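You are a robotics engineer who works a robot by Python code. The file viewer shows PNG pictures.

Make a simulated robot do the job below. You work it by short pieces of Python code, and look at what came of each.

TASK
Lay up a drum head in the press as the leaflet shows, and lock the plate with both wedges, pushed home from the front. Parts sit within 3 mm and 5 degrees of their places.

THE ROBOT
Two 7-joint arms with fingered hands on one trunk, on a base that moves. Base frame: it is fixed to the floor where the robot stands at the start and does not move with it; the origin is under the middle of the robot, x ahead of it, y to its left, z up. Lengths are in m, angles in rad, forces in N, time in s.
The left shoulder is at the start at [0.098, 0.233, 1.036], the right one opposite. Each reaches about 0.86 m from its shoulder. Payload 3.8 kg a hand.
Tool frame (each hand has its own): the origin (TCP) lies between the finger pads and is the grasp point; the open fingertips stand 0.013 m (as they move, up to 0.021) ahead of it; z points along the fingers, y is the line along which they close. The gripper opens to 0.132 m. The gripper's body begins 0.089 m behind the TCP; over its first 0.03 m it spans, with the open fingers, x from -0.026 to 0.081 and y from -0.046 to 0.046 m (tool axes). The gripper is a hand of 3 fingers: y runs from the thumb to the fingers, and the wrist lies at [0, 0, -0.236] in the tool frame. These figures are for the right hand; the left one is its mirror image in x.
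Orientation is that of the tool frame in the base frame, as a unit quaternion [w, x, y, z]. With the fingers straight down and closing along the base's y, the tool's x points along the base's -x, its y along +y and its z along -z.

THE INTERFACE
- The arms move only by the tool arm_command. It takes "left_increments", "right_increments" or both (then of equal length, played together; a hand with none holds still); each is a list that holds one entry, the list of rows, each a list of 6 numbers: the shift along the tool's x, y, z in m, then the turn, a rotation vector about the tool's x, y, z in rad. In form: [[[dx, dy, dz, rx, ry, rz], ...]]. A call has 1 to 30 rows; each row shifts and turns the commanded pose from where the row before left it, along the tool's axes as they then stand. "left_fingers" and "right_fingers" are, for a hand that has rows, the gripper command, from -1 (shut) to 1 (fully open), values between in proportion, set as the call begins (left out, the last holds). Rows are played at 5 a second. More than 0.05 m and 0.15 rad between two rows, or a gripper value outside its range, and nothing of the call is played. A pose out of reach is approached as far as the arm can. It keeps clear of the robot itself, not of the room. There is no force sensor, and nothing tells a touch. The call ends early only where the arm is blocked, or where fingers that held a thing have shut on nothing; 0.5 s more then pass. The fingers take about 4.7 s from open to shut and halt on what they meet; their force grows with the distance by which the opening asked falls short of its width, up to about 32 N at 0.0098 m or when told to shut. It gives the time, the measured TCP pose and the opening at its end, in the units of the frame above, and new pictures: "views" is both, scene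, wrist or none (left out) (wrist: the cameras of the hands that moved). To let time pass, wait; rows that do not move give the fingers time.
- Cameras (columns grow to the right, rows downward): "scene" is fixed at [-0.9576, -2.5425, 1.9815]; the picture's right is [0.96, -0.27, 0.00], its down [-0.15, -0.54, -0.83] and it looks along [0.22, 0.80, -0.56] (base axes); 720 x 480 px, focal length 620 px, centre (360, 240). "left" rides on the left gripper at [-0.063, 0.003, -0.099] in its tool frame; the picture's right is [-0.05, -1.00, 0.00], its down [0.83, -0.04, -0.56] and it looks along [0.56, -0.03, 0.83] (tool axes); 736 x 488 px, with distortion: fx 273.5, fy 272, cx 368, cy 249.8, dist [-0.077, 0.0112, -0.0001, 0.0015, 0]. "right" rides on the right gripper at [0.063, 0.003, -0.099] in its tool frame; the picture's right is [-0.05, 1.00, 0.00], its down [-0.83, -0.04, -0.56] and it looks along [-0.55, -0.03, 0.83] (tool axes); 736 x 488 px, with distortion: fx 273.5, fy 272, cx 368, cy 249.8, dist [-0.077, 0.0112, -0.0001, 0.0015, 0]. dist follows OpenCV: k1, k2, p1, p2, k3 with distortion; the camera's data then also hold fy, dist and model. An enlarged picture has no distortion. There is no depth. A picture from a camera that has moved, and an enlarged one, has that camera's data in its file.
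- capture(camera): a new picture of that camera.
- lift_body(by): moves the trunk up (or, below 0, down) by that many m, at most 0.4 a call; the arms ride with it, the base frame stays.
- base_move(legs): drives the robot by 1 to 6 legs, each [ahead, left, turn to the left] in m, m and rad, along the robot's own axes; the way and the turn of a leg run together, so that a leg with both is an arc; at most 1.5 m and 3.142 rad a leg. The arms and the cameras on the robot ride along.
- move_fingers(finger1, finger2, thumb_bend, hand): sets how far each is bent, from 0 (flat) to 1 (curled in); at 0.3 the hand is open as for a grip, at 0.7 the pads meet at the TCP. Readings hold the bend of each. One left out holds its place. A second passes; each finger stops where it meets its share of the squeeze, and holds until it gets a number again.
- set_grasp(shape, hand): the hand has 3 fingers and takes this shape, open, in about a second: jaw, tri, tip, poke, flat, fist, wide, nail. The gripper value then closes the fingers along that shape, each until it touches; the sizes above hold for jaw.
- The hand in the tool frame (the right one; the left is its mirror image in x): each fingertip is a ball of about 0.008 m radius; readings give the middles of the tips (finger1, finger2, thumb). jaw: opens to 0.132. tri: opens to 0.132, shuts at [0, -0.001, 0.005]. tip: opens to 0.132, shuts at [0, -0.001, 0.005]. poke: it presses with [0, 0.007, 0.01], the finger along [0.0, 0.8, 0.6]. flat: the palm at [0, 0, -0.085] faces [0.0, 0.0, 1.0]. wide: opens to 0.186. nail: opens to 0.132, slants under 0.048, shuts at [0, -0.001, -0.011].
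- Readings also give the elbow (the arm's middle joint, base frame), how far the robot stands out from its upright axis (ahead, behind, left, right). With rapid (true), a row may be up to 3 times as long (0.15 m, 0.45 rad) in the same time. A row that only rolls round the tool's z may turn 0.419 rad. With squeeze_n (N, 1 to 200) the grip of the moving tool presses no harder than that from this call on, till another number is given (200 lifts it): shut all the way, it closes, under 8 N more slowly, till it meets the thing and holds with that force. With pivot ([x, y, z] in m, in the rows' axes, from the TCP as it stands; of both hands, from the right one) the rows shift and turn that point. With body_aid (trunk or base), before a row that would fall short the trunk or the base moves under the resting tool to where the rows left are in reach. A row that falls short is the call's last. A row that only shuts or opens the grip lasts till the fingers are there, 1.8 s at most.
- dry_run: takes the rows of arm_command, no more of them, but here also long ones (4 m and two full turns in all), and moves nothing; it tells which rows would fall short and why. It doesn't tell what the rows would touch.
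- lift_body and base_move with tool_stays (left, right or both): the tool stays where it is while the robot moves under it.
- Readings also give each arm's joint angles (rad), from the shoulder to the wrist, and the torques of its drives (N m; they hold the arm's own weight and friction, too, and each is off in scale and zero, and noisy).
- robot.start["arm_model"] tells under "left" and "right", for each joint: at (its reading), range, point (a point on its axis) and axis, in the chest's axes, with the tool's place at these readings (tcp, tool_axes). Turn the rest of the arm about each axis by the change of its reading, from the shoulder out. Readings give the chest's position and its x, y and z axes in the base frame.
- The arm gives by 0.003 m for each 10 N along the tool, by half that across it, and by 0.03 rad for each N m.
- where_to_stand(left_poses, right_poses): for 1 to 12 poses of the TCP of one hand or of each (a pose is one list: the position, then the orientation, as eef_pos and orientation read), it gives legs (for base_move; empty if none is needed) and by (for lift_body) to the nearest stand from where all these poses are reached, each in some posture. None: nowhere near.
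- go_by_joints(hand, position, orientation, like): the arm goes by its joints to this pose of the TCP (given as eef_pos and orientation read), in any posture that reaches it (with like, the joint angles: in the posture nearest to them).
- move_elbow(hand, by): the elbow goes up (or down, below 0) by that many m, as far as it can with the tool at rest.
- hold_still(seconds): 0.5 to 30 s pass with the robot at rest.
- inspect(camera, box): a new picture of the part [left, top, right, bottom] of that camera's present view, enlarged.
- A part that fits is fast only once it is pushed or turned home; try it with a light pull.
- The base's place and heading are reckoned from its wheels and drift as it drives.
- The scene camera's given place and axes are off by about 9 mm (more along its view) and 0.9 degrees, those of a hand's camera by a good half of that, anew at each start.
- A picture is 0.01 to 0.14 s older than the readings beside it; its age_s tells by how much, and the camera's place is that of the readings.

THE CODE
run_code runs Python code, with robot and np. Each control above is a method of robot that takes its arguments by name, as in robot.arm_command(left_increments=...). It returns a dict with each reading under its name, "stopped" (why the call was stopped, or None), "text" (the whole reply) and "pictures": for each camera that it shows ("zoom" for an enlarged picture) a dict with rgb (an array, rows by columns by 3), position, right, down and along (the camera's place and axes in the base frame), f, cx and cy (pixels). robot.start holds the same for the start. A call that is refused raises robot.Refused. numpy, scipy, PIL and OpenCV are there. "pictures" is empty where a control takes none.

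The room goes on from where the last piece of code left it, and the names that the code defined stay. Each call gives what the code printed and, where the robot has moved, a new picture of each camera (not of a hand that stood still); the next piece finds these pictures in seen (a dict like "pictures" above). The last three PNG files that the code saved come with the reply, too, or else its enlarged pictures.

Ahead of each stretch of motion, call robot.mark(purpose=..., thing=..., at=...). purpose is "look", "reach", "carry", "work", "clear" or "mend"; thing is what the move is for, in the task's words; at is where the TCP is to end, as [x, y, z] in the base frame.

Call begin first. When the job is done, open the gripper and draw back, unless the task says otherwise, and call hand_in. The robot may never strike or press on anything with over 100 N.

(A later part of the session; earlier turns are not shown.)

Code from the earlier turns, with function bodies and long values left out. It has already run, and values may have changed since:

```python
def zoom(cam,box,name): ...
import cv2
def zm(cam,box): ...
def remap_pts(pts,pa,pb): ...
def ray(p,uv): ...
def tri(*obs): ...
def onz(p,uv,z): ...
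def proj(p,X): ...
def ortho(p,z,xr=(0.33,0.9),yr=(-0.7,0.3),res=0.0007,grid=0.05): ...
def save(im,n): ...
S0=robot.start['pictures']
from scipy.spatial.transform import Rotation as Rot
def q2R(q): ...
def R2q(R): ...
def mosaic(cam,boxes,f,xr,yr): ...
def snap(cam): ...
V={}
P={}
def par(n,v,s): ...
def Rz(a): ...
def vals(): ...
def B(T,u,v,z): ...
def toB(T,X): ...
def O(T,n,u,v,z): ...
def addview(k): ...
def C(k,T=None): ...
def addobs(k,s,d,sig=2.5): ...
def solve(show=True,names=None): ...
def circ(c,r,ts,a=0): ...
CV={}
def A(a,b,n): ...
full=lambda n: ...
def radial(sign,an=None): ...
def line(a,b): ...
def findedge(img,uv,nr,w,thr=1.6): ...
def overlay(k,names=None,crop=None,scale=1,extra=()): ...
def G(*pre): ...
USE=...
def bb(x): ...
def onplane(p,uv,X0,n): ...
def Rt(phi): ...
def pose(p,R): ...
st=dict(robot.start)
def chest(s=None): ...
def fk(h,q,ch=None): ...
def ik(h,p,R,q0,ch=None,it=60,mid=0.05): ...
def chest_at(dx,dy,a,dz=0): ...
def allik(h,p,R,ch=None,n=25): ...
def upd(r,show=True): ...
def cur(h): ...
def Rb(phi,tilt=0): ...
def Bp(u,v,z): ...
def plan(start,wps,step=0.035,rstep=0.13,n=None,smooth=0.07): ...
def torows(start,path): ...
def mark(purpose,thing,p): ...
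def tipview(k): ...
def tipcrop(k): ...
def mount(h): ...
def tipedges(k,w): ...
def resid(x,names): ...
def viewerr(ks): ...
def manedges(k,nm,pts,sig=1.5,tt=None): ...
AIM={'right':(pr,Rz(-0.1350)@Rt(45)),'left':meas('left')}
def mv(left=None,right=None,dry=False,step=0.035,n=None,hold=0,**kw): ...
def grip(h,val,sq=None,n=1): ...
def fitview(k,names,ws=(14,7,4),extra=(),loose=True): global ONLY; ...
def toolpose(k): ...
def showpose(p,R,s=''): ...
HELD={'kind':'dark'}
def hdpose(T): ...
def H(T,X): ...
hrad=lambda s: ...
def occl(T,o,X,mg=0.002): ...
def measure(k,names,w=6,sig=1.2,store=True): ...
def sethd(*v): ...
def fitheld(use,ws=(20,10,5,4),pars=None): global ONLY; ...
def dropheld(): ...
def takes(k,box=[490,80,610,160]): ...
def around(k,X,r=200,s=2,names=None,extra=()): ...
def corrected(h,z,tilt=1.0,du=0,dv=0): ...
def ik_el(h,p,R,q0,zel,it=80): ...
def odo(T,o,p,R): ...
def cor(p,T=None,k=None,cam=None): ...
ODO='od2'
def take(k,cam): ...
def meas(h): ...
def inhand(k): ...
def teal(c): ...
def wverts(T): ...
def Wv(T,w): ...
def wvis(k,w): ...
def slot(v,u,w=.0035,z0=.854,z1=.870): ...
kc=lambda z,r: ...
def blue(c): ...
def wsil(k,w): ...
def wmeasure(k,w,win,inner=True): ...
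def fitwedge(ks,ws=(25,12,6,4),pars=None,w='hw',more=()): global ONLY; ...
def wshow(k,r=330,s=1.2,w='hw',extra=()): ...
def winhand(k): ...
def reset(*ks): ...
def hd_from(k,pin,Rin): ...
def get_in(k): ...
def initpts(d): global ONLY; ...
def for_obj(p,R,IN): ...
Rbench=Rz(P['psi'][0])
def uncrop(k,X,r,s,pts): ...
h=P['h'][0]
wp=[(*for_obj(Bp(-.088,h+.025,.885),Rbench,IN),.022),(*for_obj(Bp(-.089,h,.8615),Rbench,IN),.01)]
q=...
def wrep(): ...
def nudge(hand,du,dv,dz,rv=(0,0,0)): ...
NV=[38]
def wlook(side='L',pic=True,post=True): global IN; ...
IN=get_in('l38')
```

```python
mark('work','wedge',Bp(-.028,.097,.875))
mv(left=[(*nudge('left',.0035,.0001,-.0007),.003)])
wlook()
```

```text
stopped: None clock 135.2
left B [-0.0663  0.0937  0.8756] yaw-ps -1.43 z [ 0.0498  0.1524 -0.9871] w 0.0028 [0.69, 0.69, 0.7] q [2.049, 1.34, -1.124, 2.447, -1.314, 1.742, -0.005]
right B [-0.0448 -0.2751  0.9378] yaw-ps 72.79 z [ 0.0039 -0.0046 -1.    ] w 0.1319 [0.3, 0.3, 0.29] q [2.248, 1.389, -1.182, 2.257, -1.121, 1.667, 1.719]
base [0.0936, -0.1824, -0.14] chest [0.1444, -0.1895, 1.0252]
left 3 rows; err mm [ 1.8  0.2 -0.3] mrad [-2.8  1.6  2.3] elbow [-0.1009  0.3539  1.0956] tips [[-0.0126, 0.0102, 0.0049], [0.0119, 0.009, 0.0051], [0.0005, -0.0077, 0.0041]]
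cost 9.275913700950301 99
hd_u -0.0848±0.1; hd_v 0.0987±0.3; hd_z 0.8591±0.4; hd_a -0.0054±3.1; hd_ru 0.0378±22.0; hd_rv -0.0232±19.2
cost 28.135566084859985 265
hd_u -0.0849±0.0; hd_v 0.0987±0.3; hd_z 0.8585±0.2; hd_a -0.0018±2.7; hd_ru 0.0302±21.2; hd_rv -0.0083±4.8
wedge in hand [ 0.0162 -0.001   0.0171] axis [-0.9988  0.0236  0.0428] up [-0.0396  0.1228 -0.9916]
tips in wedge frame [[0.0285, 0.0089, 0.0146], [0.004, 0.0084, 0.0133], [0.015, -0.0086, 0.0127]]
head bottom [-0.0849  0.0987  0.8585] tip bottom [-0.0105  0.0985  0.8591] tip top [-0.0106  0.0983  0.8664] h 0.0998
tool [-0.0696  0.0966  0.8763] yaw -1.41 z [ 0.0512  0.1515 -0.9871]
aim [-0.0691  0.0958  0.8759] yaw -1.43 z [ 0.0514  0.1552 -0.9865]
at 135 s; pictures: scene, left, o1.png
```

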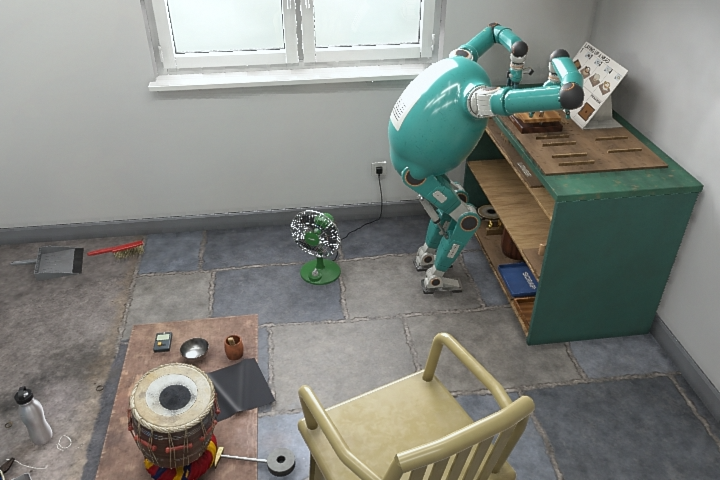

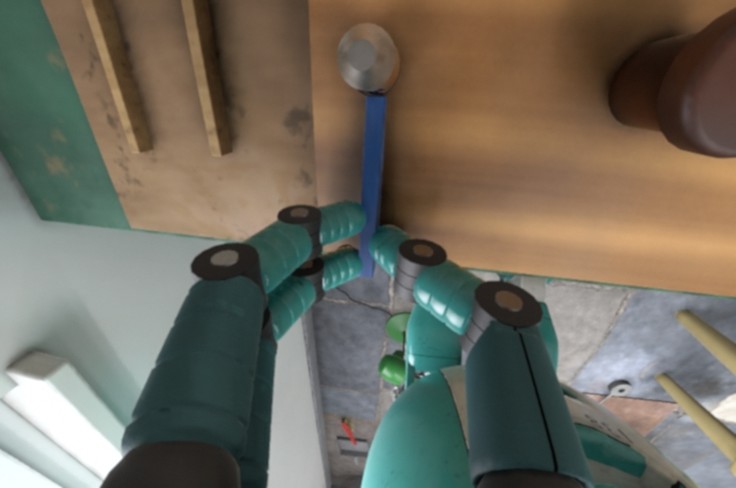

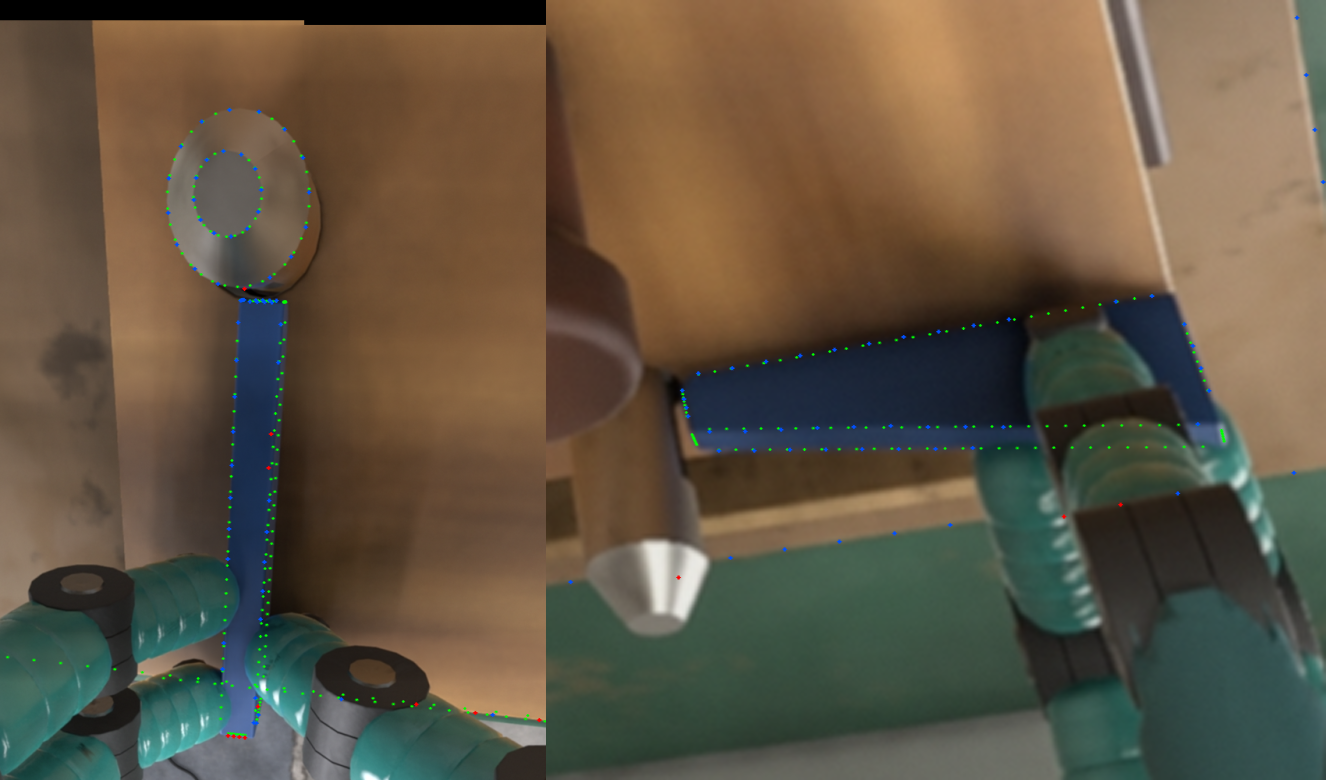

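```python
mv(left=[(*nudge('left',.0012,.0013,0),.003)])
wlook()
```

```text
stopped: None clock 135.9
left B [-0.0655  0.0969  0.8754] yaw-ps -1.43 z [ 0.0498  0.1524 -0.9871] w 0.0028 [0.69, 0.69, 0.7] q [2.044, 1.346, -1.124, 2.442, -1.318, 1.742, -0.017]
right B [-0.0448 -0.2751  0.9379] yaw-ps 72.79 z [ 0.0039 -0.0046 -1.    ] w 0.1319 [0.3, 0.3, 0.29] q [2.248, 1.389, -1.182, 2.257, -1.121, 1.667, 1.719]
base [0.0936, -0.1824, -0.14] chest [0.1443, -0.1895, 1.0252]
left 2 rows; err mm [ 1.4  2.1 -0.5] mrad [-2.8  1.6  2.3] elbow [-0.1007  0.357   1.0976] tips [[-0.0126, 0.0102, 0.0049], [0.0119, 0.009, 0.0051], [0.0005, -0.0077, 0.0041]]
cost 6.868076780973382 92
hd_u -0.0830±0.1; hd_v 0.1005±0.3; hd_z 0.8588±0.9; hd_a -0.0044±4.9; hd_ru 0.0366±23.5; hd_rv -0.0189±39.5
cost 26.346757348128467 250
hd_u -0.0831±0.1; hd_v 0.1004±0.3; hd_z 0.8584±0.2; hd_a -0.0010±2.5; hd_ru 0.0280±21.8; hd_rv -0.0055±5.0
wedge in hand [ 0.0163 -0.0011  0.0169] axis [-0.9987  0.0234  0.0449] up [-0.0417  0.1251 -0.9913]
tips in wedge frame [[0.0286, 0.0088, 0.0146], [0.0041, 0.0084, 0.0132], [0.015, -0.0086, 0.0126]]
head bottom [-0.0831  0.1004  0.8584] tip bottom [-0.0087  0.1003  0.8589] tip top [-0.0088  0.1001  0.8661] h 0.0998
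tool [-0.0676  0.0984  0.8761] yaw -1.37 z [ 0.0505  0.1517 -0.9871]
aim [-0.0679  0.0971  0.8759] yaw -1.43 z [ 0.0514  0.1552 -0.9865]
at 136 s; pictures: scene, o1.png
```

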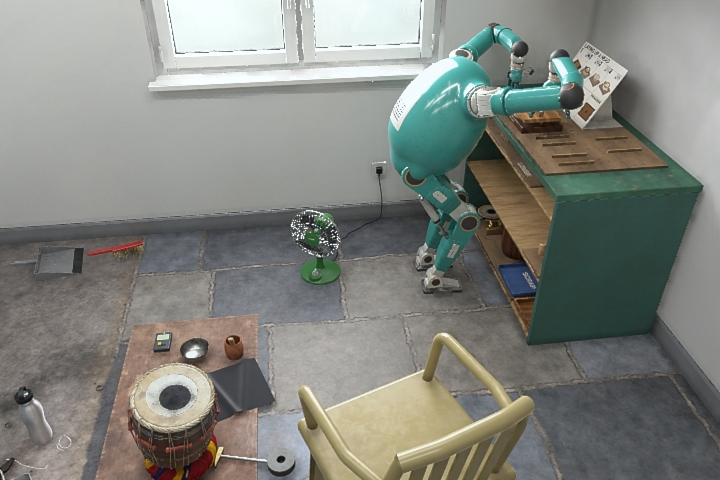

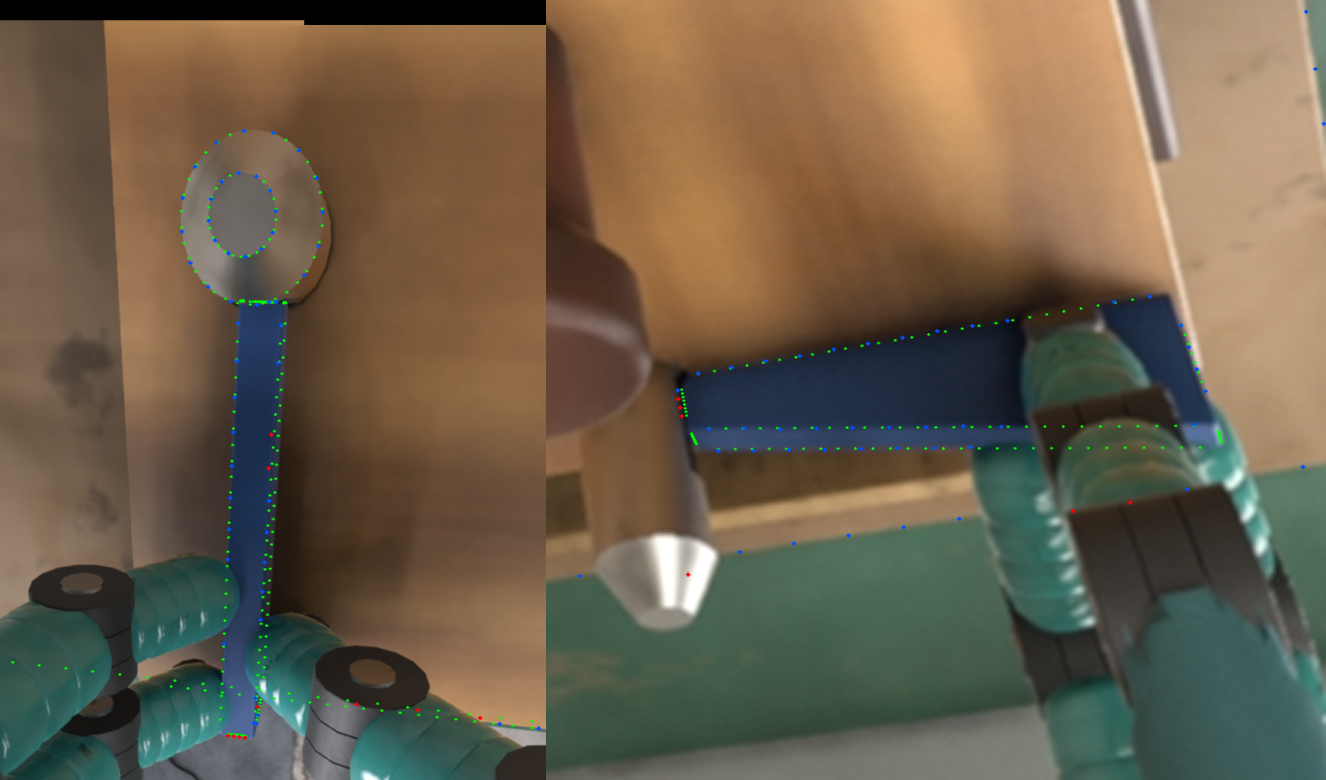

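```python
mv(left=[(*nudge('left',.0005,-.0003,0),.001),(*nudge('left',.004,-.0003,0),.002)])
wlook()
```

```text
stopped: None clock 137.2
left B [-0.0623  0.0957  0.8759] yaw-ps -1.43 z [ 0.0498  0.1524 -0.9871] w 0.0028 [0.69, 0.69, 0.7] q [2.042, 1.342, -1.124, 2.428, -1.325, 1.745, -0.028]
right B [-0.0448 -0.2751  0.9379] yaw-ps 72.79 z [ 0.0039 -0.0046 -1.    ] w 0.1319 [0.3, 0.3, 0.29] q [2.248, 1.389, -1.182, 2.257, -1.121, 1.667, 1.719]
base [0.0936, -0.1824, -0.14] chest [0.1443, -0.1895, 1.0252]
left 5 rows; err mm [0.6 1.1 0. ] mrad [-2.8  1.6  2.3] elbow [-0.1004  0.3563  1.0939] tips [[-0.0126, 0.0102, 0.0049], [0.0119, 0.009, 0.0051], [0.0005, -0.0077, 0.0041]]
cost 6.605830595843613 92
hd_u -0.0807±1.4; hd_v 0.1003±0.3; hd_z 0.8571±2.4; hd_a 0.0001±4.9; hd_ru 0.0217±21.7; hd_rv -0.0021±43.0
cost 22.46888933453668 245
hd_u -0.0795±0.1; hd_v 0.1001±0.3; hd_z 0.8587±0.3; hd_a -0.0013±2.2; hd_ru 0.0302±19.0; hd_rv -0.0045±5.7
wedge in hand [ 0.0167 -0.001   0.0169] axis [-0.9987  0.0231  0.0453] up [-0.0422  0.1229 -0.9915]
tips in wedge frame [[0.029, 0.0088, 0.0145], [0.0045, 0.0084, 0.0131], [0.0154, -0.0086, 0.0125]]
head bottom [-0.0795  0.1001  0.8587] tip bottom [-0.0051  0.1     0.859 ] tip top [-0.0052  0.0998  0.8662] h 0.0998
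tool [-0.0636  0.0981  0.8762] yaw -1.37 z [ 0.05    0.1516 -0.9872]
aim [-0.0639  0.0968  0.8759] yaw -1.43 z [ 0.0514  0.1552 -0.9865]
at 137 s; pictures: scene, left, o1.png
```

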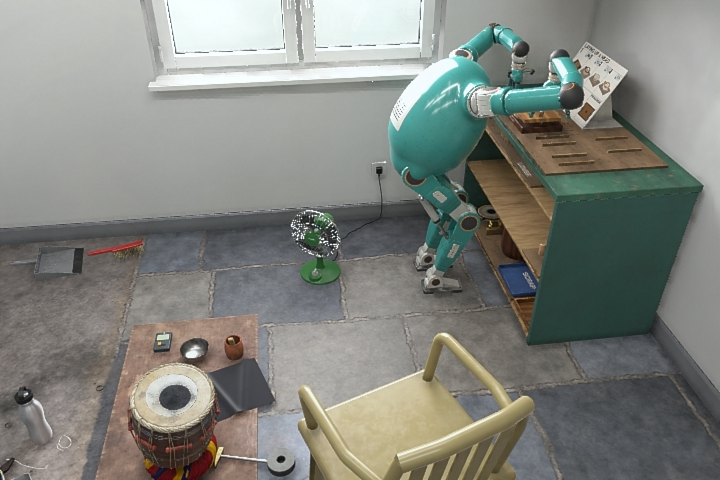

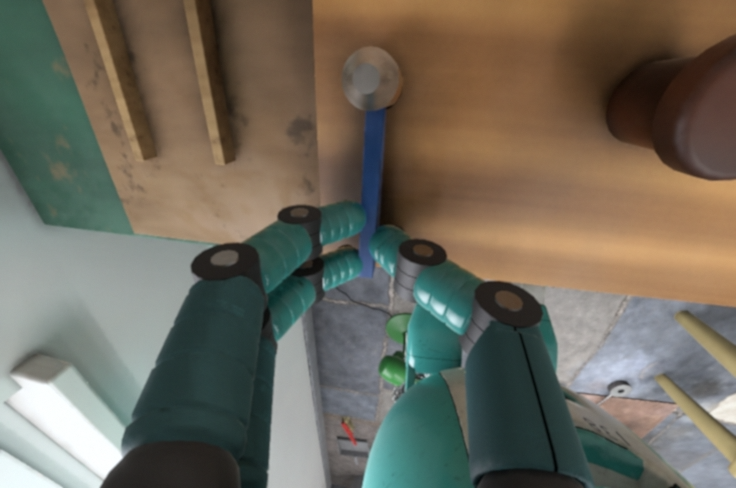

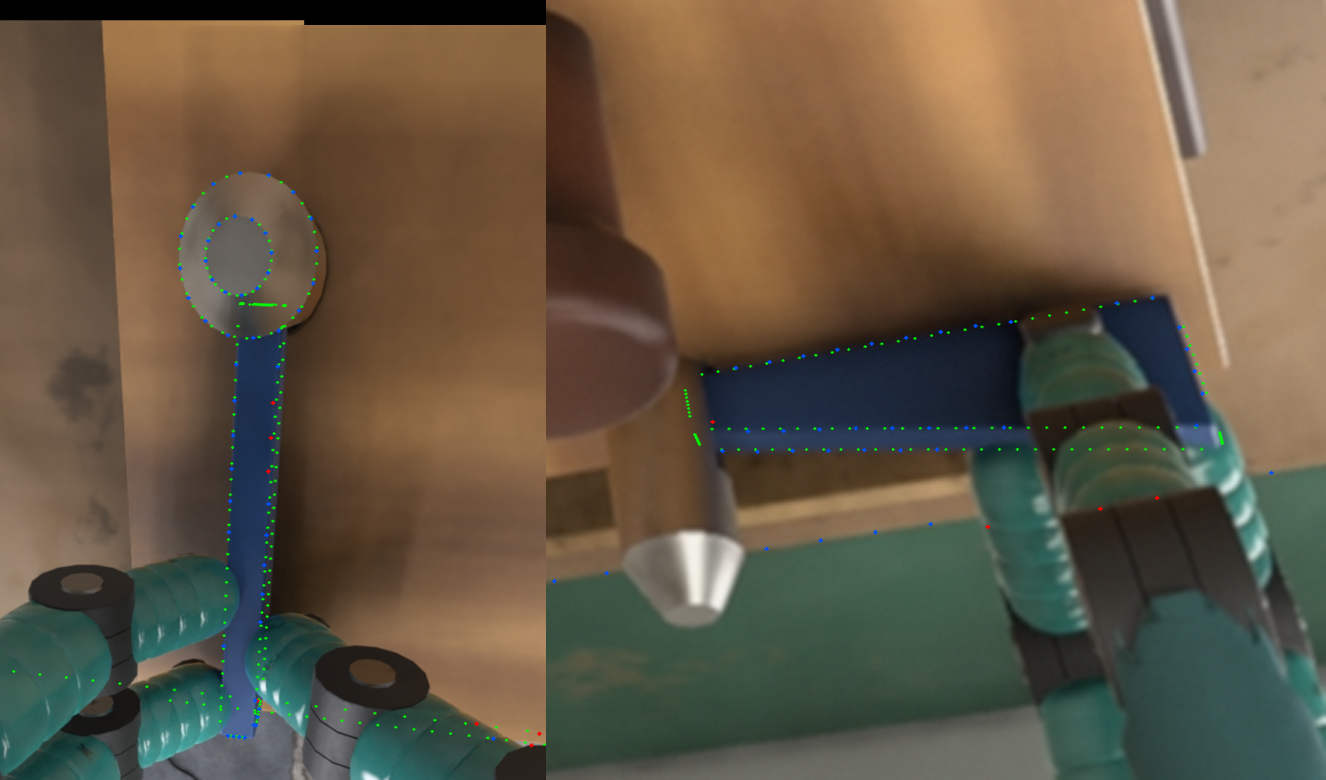

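```python
print(st['left_joint torques'])
mv(left=[(*nudge('left',.012,-.0001,-.0009),.004),(*nudge('left',.034,-.0001,-.001),.004)])
print(st['left_joint torques'])
wlook()
```

```text
[10.39, 2.75, 5.21, -1.37, -0.01, 0.21, 0.03]
stopped: None clock 139.6
left B [-0.027   0.0945  0.8748] yaw-ps -1.43 z [ 0.0498  0.1524 -0.9871] w 0.0028 [0.69, 0.69, 0.7] q [2.021, 1.318, -1.134, 2.316, -1.374, 1.761, -0.124]
right B [-0.0448 -0.2751  0.9378] yaw-ps 72.79 z [ 0.0039 -0.0046 -1.    ] w 0.1319 [0.3, 0.3, 0.29] q [2.248, 1.389, -1.182, 2.257, -1.121, 1.667, 1.719]
base [0.0936, -0.1824, -0.14] chest [0.1444, -0.1895, 1.0252]
left 11 rows; err mm [ 1.9  0.1 -0.1] mrad [-2.8  1.6  2.3] elbow [-0.0951  0.354   1.0869] tips [[-0.0126, 0.0102, 0.0049], [0.0119, 0.009, 0.0051], [0.0005, -0.0077, 0.0041]]
[11.35, 2.35, 4.66, -1.28, -0.06, 0.14, 0.01]
cost 8.443604755606083 89
hd_u -0.0457±0.1; hd_v 0.1007±0.3; hd_z 0.8585±0.4; hd_a -0.0094±3.1; hd_ru 0.0593±20.8; hd_rv -0.0314±19.2
cost 21.378136627641023 237
hd_u -0.0464±0.1; hd_v 0.1000±0.3; hd_z 0.8582±0.2; hd_a 0.0006±2.8; hd_ru 0.0202±24.3; hd_rv -0.0007±6.0
wedge in hand [ 0.0167 -0.0011  0.0169] axis [-0.9986  0.0231  0.0477] up [-0.0443  0.1327 -0.9902]
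tips in wedge frame [[0.029, 0.0088, 0.0146], [0.0045, 0.0084, 0.0132], [0.0155, -0.0087, 0.0125]]
head bottom [-0.0464  0.1     0.8582] tip bottom [0.0279 0.1001 0.8582] tip top [0.0279 0.0999 0.8655] h 0.0998
tool [-0.0305  0.0981  0.8757] yaw -1.30 z [ 0.0483  0.1515 -0.9873]
aim [-0.0299  0.0967  0.8749] yaw -1.43 z [ 0.0514  0.1552 -0.9865]
at 140 s; pictures: scene, left, o1.png
```

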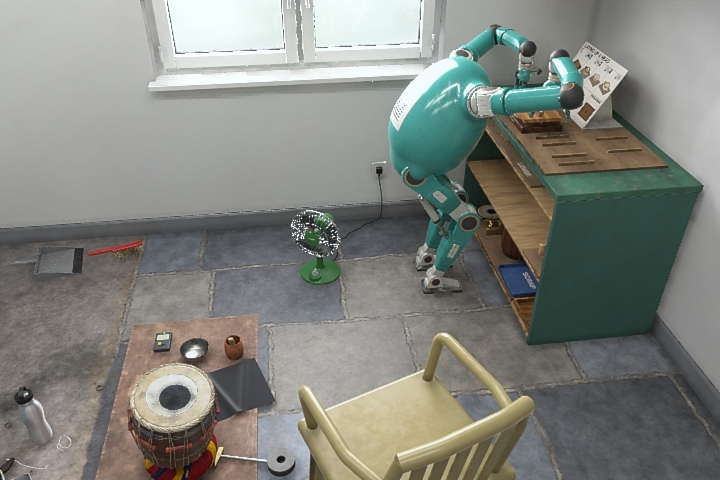

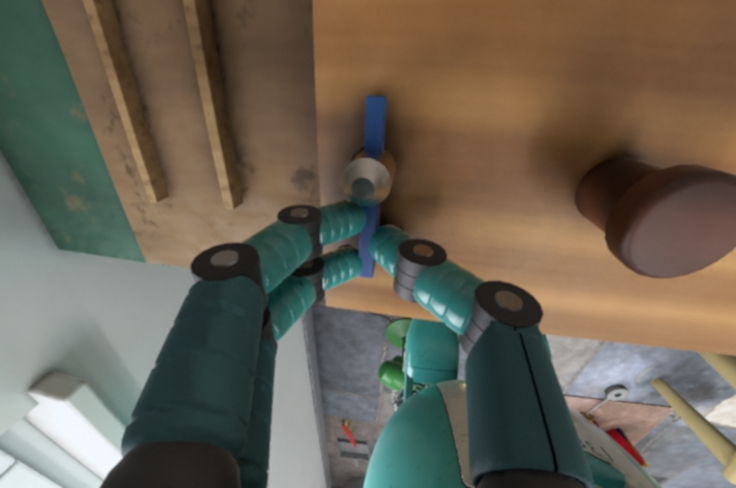

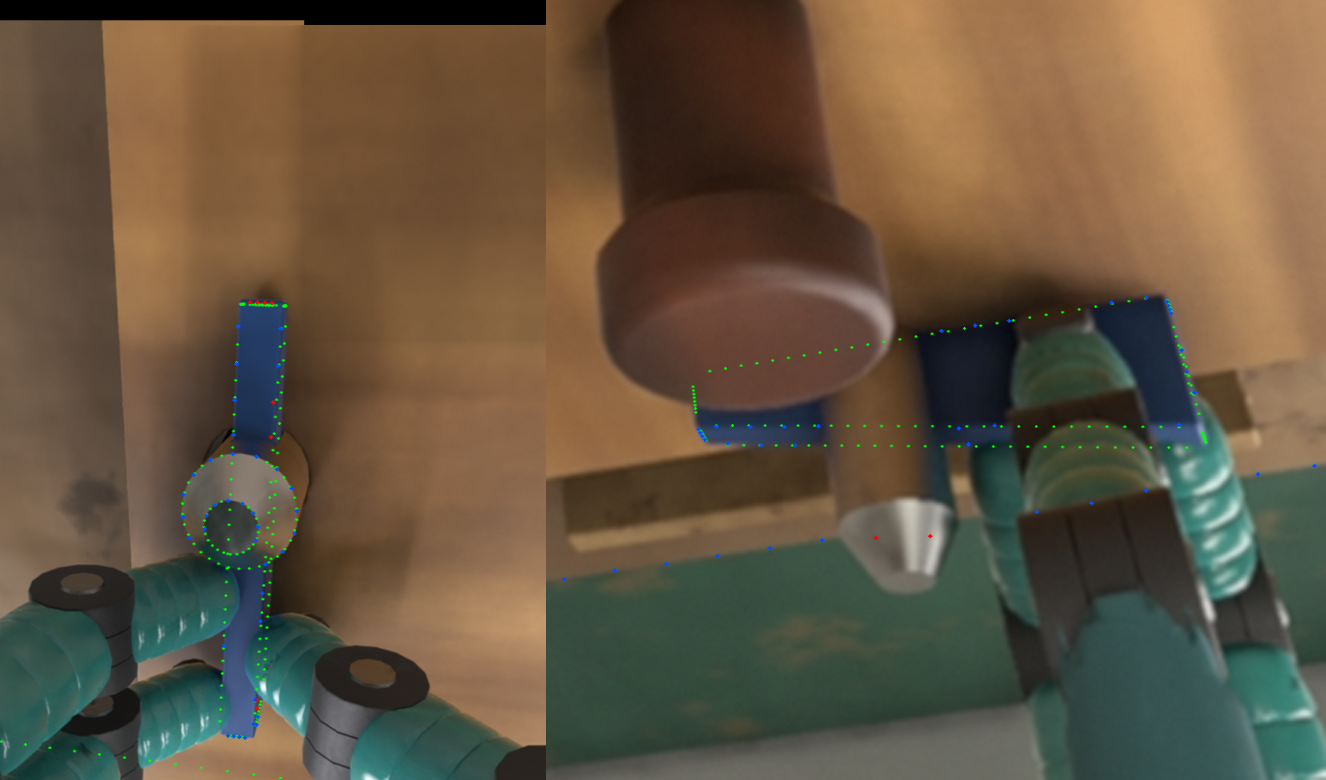

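```python
k='r29';src=np.float32([(163,584),(330,683),(257,823),(-10,757)])/.55
k='r27';src=np.float32([(260,527),(122,662)])
# rectify leaflet plane from the calibrated views
def leafrect(k,v0,v1,s0_,s1,res=.00012):
    vs=np.arange(v0,v1,-res);ss=np.arange(s1,s0_,-res);S,W_=np.meshgrid(ss,vs,indexing='ij')
    X=np.c_[.1941+S.ravel()*.5,W_.ravel(),.8001+S.ravel()*.866]@Rbench.T+[P['px'][0],P['py'][0],0]
    uv=(proj(C(k),X)-.5).reshape(*S.shape,2).astype(np.float32);return cv2.remap(V[k]['rgb'],uv[...,0],uv[...,1],cv2.INTER_CUBIC)
save(leafrect('r2',-.01,-.125,.02,.13),'o1')
save(leafrect('l22',.2,-.02,.02,.15,.00016),'o2')
z=zm('right',[370,330,470,460]);z['cam']='right';z['odo']=ODO;save(z['rgb'],'o3')
```

```text
at 140 s; pictures: o1.png, o2.png, o3.png
```

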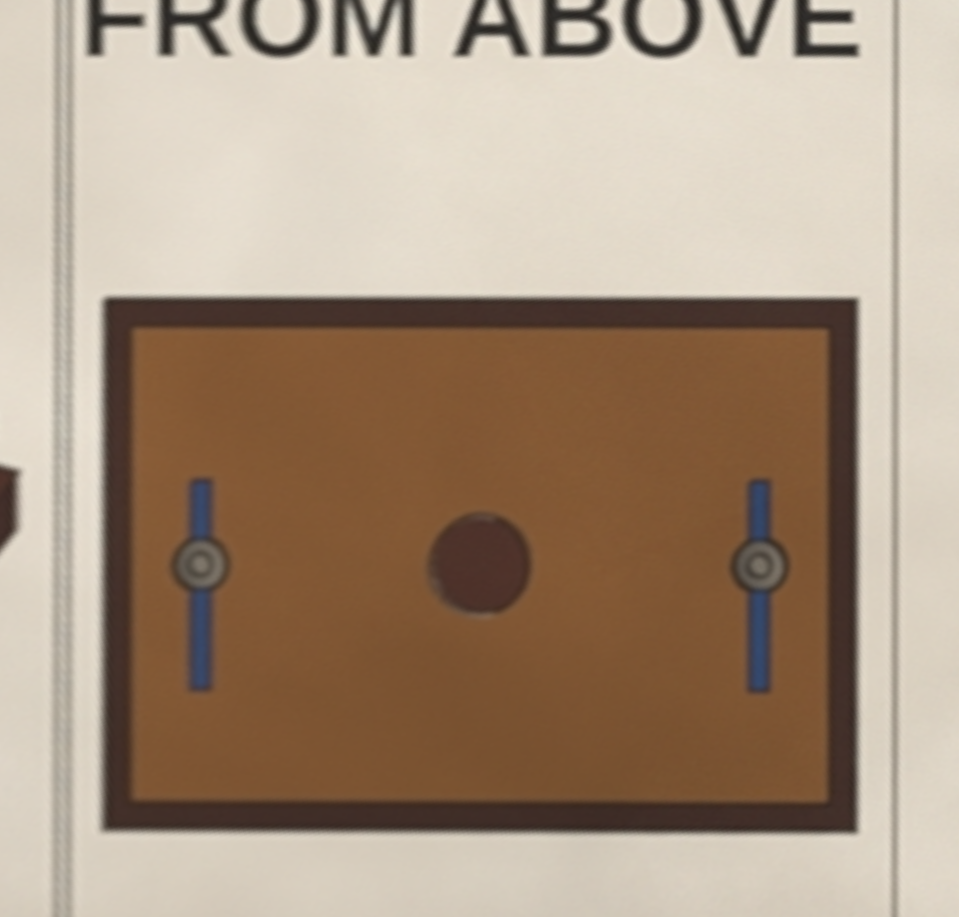

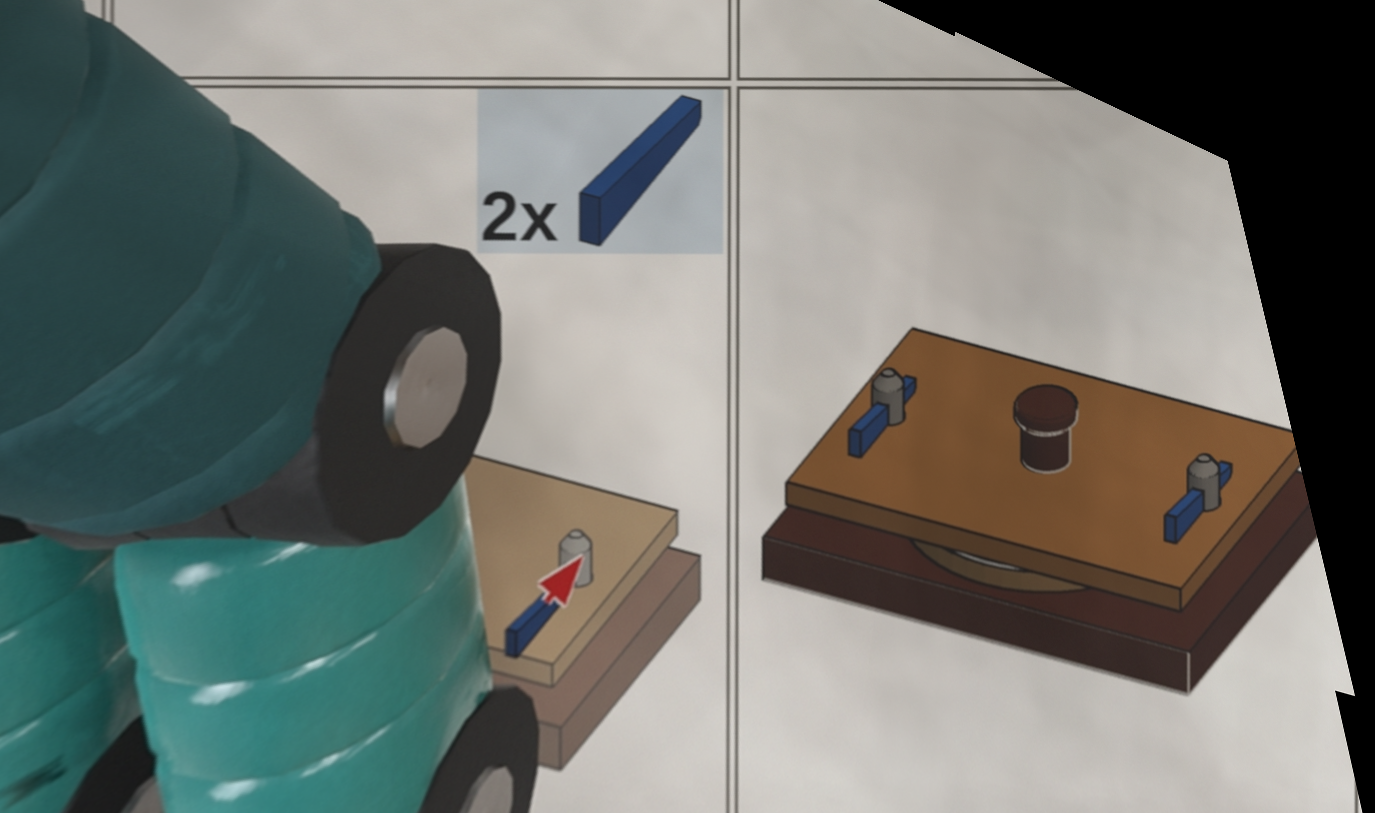

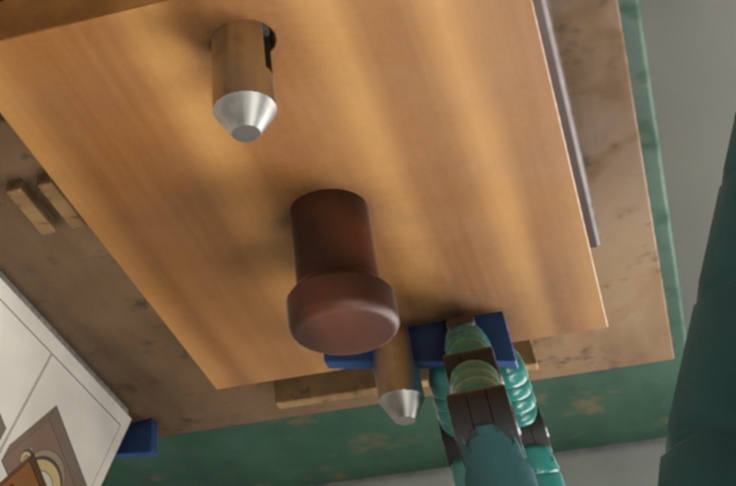

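```python
mv(left=[(*nudge('left',.004,0,0),.0012)],hold=2)
print(st['left_joint torques'])
wlook()
```

```text
stopped: None clock 141.3
left B [-0.0229  0.0952  0.8754] yaw-ps -1.43 z [ 0.0498  0.1524 -0.9871] w 0.0028 [0.69, 0.69, 0.7] q [2.019, 1.316, -1.134, 2.3, -1.381, 1.765, -0.136]
right B [-0.0448 -0.2751  0.9379] yaw-ps 72.79 z [ 0.0039 -0.0046 -1.    ] w 0.1319 [0.3, 0.3, 0.29] q [2.248, 1.389, -1.182, 2.257, -1.121, 1.667, 1.719]
base [0.0936, -0.1824, -0.14] chest [0.1443, -0.1895, 1.0252]
left 6 rows; err mm [2.  0.9 0.5] mrad [-2.8  1.6  2.3] elbow [-0.0921  0.3513  1.0851] tips [[-0.0126, 0.0102, 0.0049], [0.0119, 0.009, 0.0051], [0.0005, -0.0077, 0.0041]]
[11.56, 3.06, 4.77, -0.99, 0.06, 0.16, 0.06]
cost 7.7806667171333945 91
hd_u -0.0406±0.1; hd_v 0.1004±0.4; hd_z 0.8585±0.4; hd_a -0.0044±3.4; hd_ru 0.0264±26.6; hd_rv -0.0330±19.6
cost 25.607714456118046 233
hd_u -0.0408±0.1; hd_v 0.1004±0.4; hd_z 0.8594±0.2; hd_a 0.0016±2.8; hd_ru 0.0336±25.5; hd_rv 0.0133±5.8
wedge in hand [ 0.0161 -0.0009  0.0158] axis [-0.9979  0.0215  0.0615] up [-0.0585  0.1196 -0.9911]
tips in wedge frame [[0.0282, 0.0089, 0.0138], [0.0037, 0.0085, 0.0121], [0.0147, -0.0085, 0.0117]]
head bottom [-0.0408  0.1004  0.8594] tip bottom [0.0336 0.1005 0.8584] tip top [0.0337 0.1003 0.8656] h 0.0998
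tool [-0.0255  0.0984  0.8758] yaw -1.26 z [ 0.0481  0.1514 -0.9873]
aim [-0.0259  0.0967  0.8749] yaw -1.43 z [ 0.0514  0.1552 -0.9865]
at 141 s; pictures: scene, left, o1.png
```

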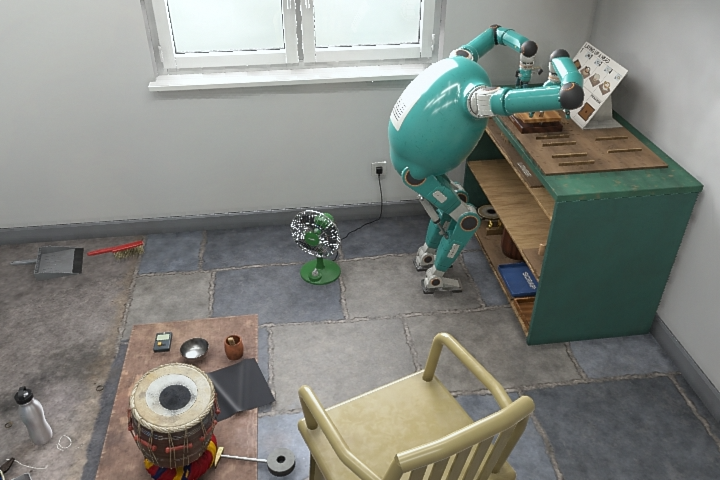

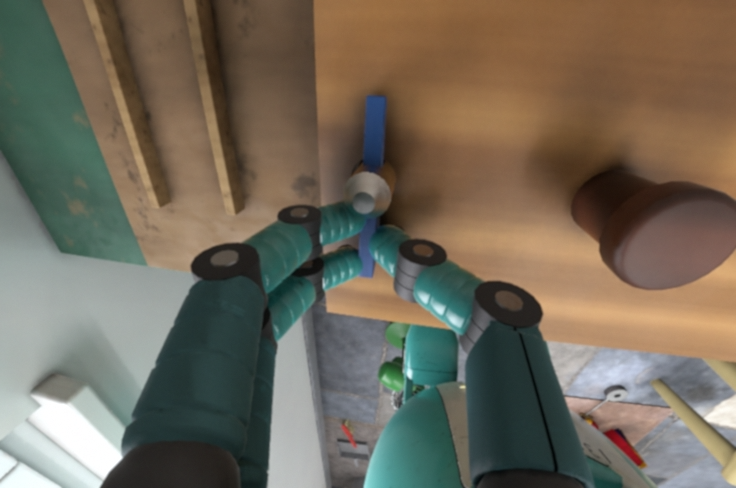

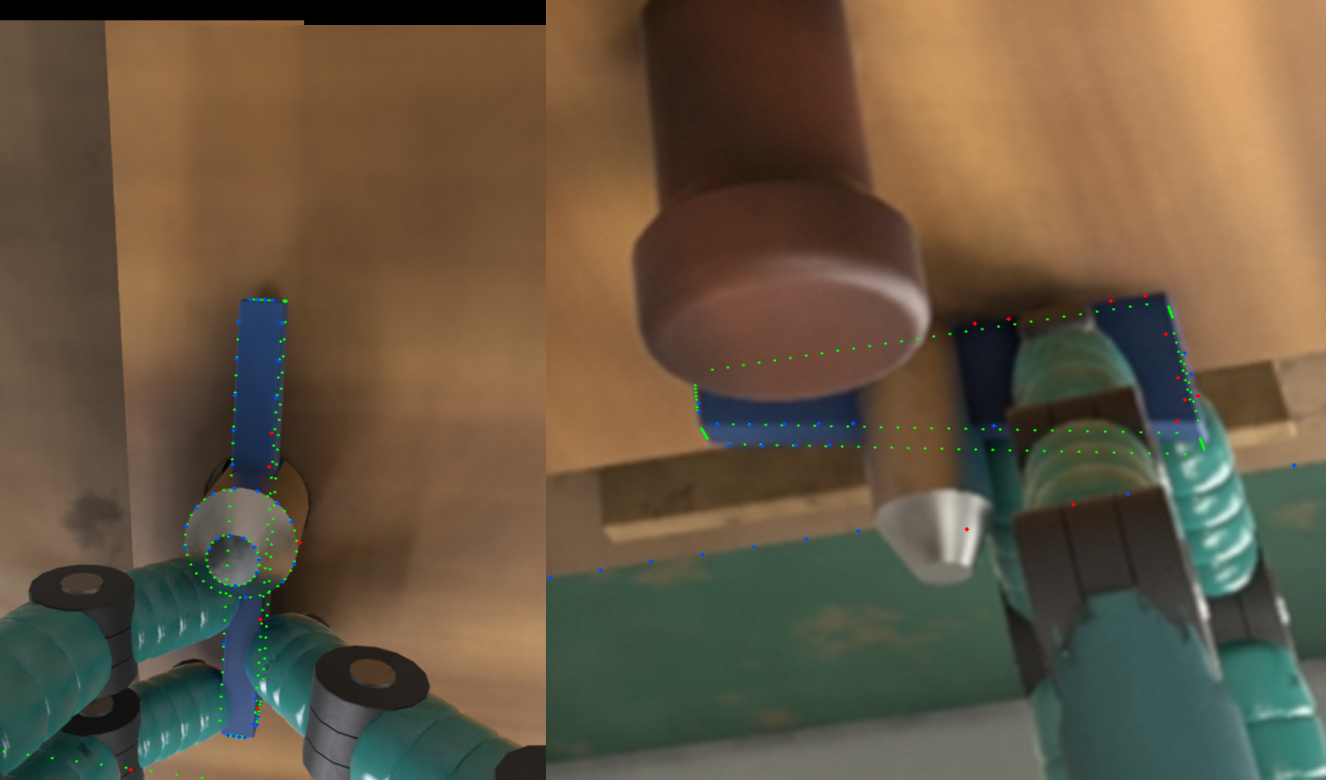

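```python
def zoomat(k,X,name,w=110):
    cam=V[k]['cam'];raw=dict(S0[cam]);c=C(k);raw.update({a:c[a] for a in('position','right','down','along')});uv=proj(raw,X)[0];hh=w*488/736
    x=np.clip(uv[0]-w/2,0,736-w);y=np.clip(uv[1]-hh/2,0,488-hh)
    z=zm(cam,[int(x),int(y),int(x+w),int(y+hh)]);z.update({a:V[k][a] for a in('position','right','down','along','cam','odo','st')});V[name]=z
    for a in 'tr':
        for i in range(3): P[f'{name}_{a}{i}']=list(P[f'{k}_{a}{i}'])
    return z
l,r=f'l{NV[0]}',f'r{NV[0]}'
zoomat(l,Bp(.008,h,.869),'zl',80);zoomat(r,Bp(-.005,h,.868),'zr',80);zoomat(r,Bp(-.005,-h,.868),'zr2',80)
def bright(im,g=.6): return (255*(im/255.)**g).astype(np.uint8)
roof=lambda v,u,z:np.array([Bp(u,v+a,z) for a in(-.004,.004)])
save(np.hstack([bright(around('zl',Bp(.008,h,.869),130,3,[],[roof(h,.008,.8693)])),bright(around('zr',Bp(-.002,h,.868),78,5,[],[roof(h,-.008,.8716),roof(h,.008,.8693),roof(h,-.008,.8575)]))]),'o1')
ex=[np.array([Bp(-.00806,-h+.004,z) for z in(.8555,.8575,.869,.870,.871,.872)]),circ(Bp(-.0008,-h+.0009,.8575),.01,full(40))]
save(np.hstack([bright(around('r36',Bp(-.008,-h,.866),195,2,[],ex)),bright(around('r30',Bp(-.008,-h,.866),195,2,[],ex))]),'o2')
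save(bright(around('zr2',Bp(-.002,-h,.868),130,5,[],[np.array([Bp(-.00806,-h-.004,z) for z in(.8555,.8575,.869,.870,.871,.872)]),ex[1]])),'o3')
```

```text
at 141 s; pictures: o1.png, o2.png, o3.png
```

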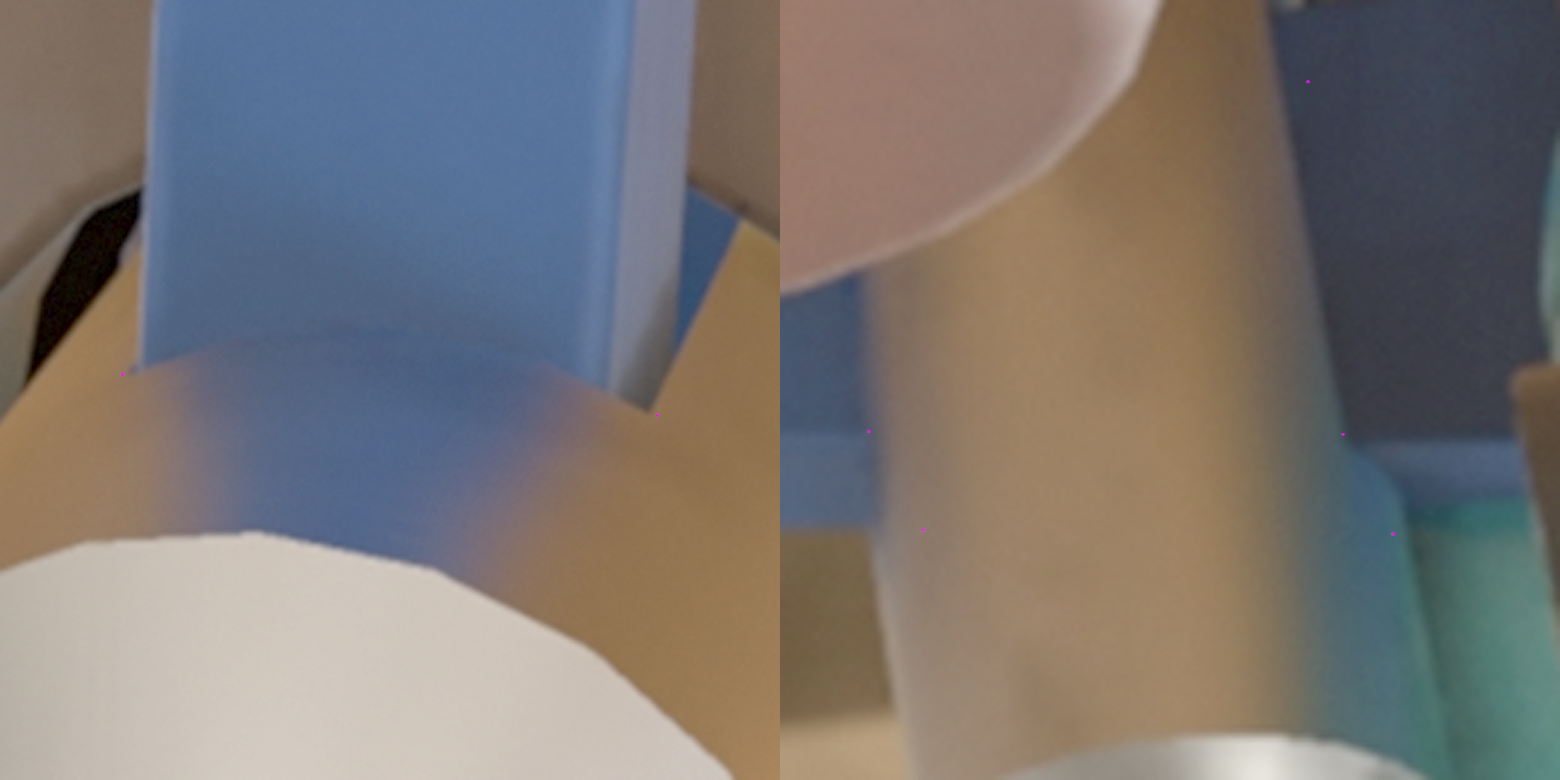

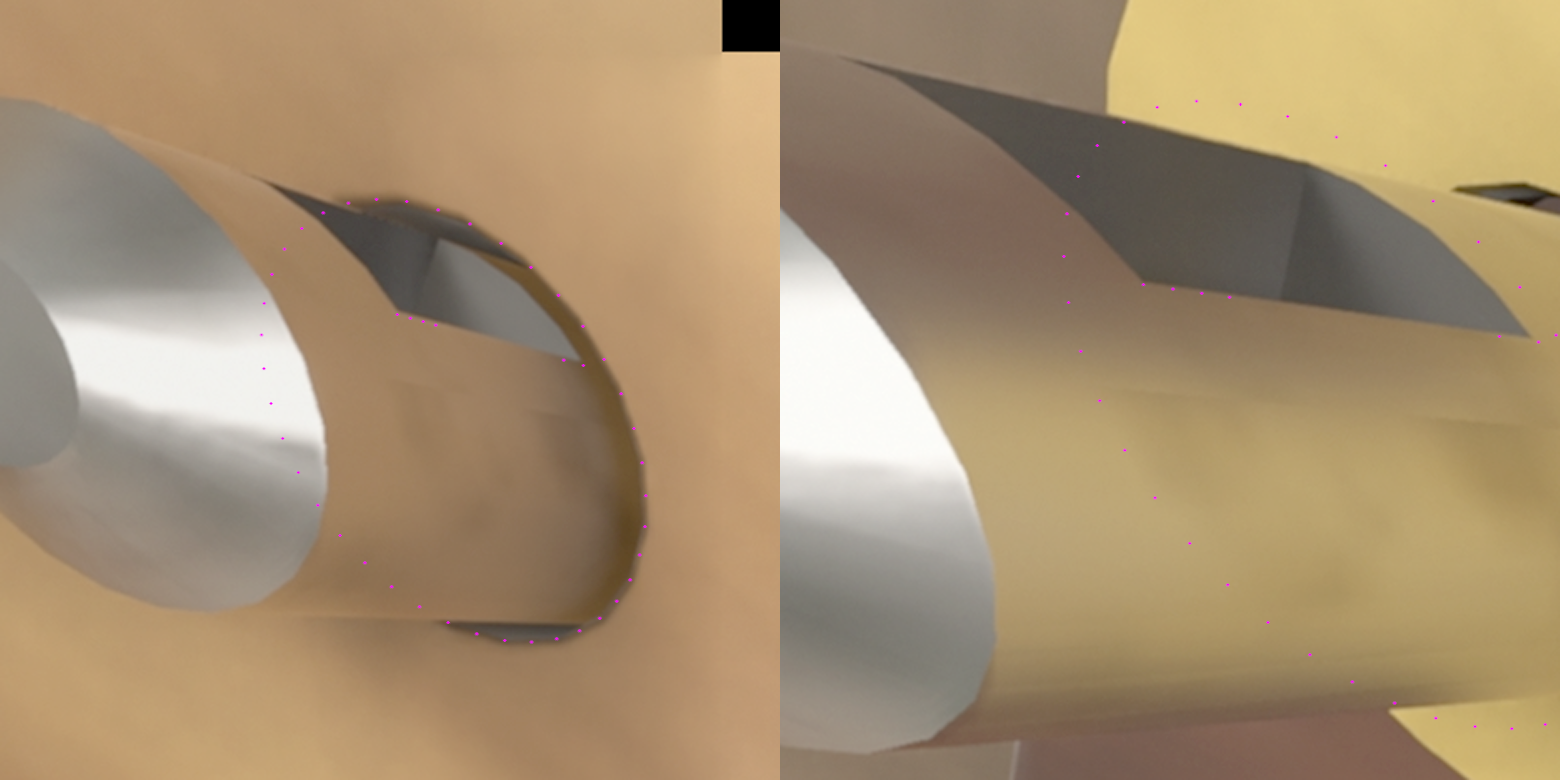

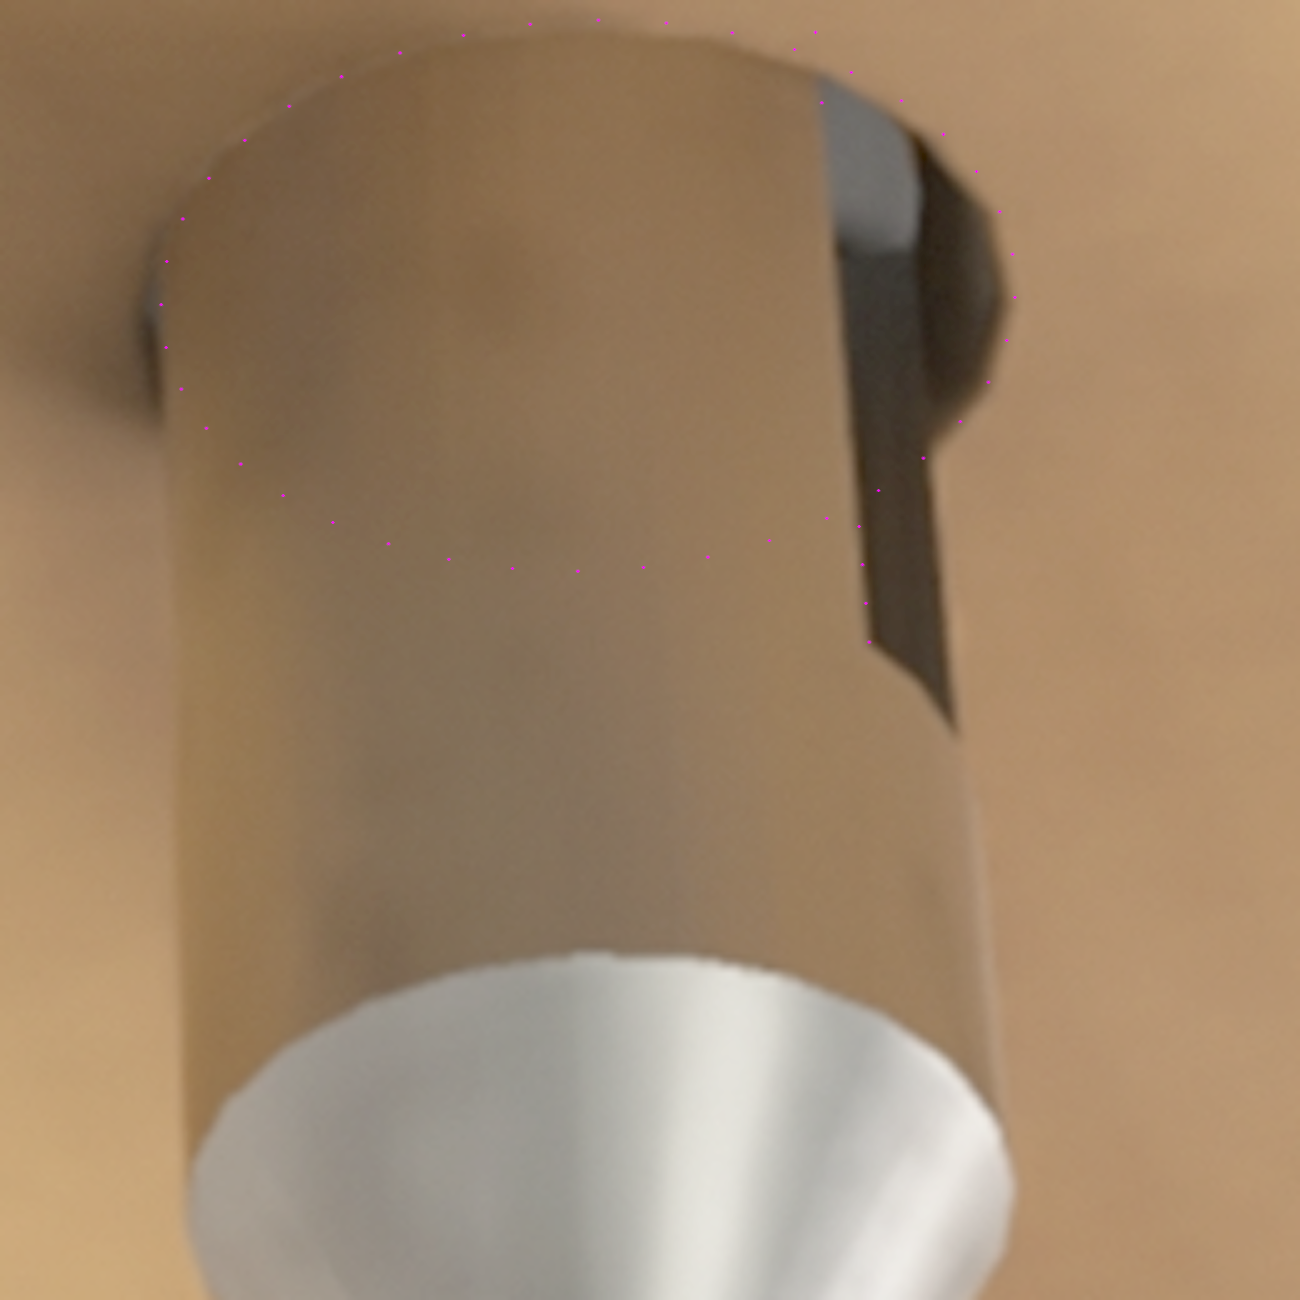

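```python
def Jv(hand):
    x,R,pts,ax=fk(hand,st[hand+'_joint angles']);return np.cross(ax,x-pts)@Rbench
print(Jv('left').T)
tq=[]
for i in range(4):
    r_=robot.capture(camera='left');tq.append(r_.get('left_joint torques'))
print(tq,[k for k in r_])
for nm,t in(('free',[10.39,2.75,5.21,-1.37,-0.01,0.21,0.03]),('-45.7',[11.35,2.35,4.66,-1.28,-0.06,0.14,0.01]),('now',st['left_joint torques'])):
    w=np.array([.5,.5,.4,.2,.06,.06,.06]);d=np.array(t)-[11.35,2.35,4.66,-1.28,-0.035,0.17,0.02];print(nm,np.linalg.lstsq(Jv('left')/w[:,None],d/w,rcond=None)[0])
save(wshow(l,330,1.2),'o1')
```

```text
[[ 0.1403  0.0756  0.1096 -0.2435 -0.2301 -0.0268 -0.0001]
 [-0.1054  0.3002 -0.1484 -0.0137 -0.0243  0.2321  0.    ]
 [ 0.3126  0.0777  0.2472 -0.0646 -0.0156  0.0351  0.    ]]
[None, None, None, None] ['stopped', 'text', 'taken', 'pictures']
free [-0.0763  0.1873 -0.0631]
-45.7 [ 0.1203 -0.0945 -0.1249]
now [-0.491  -0.1199  0.5076]
at 141 s; pictures: o1.png
```

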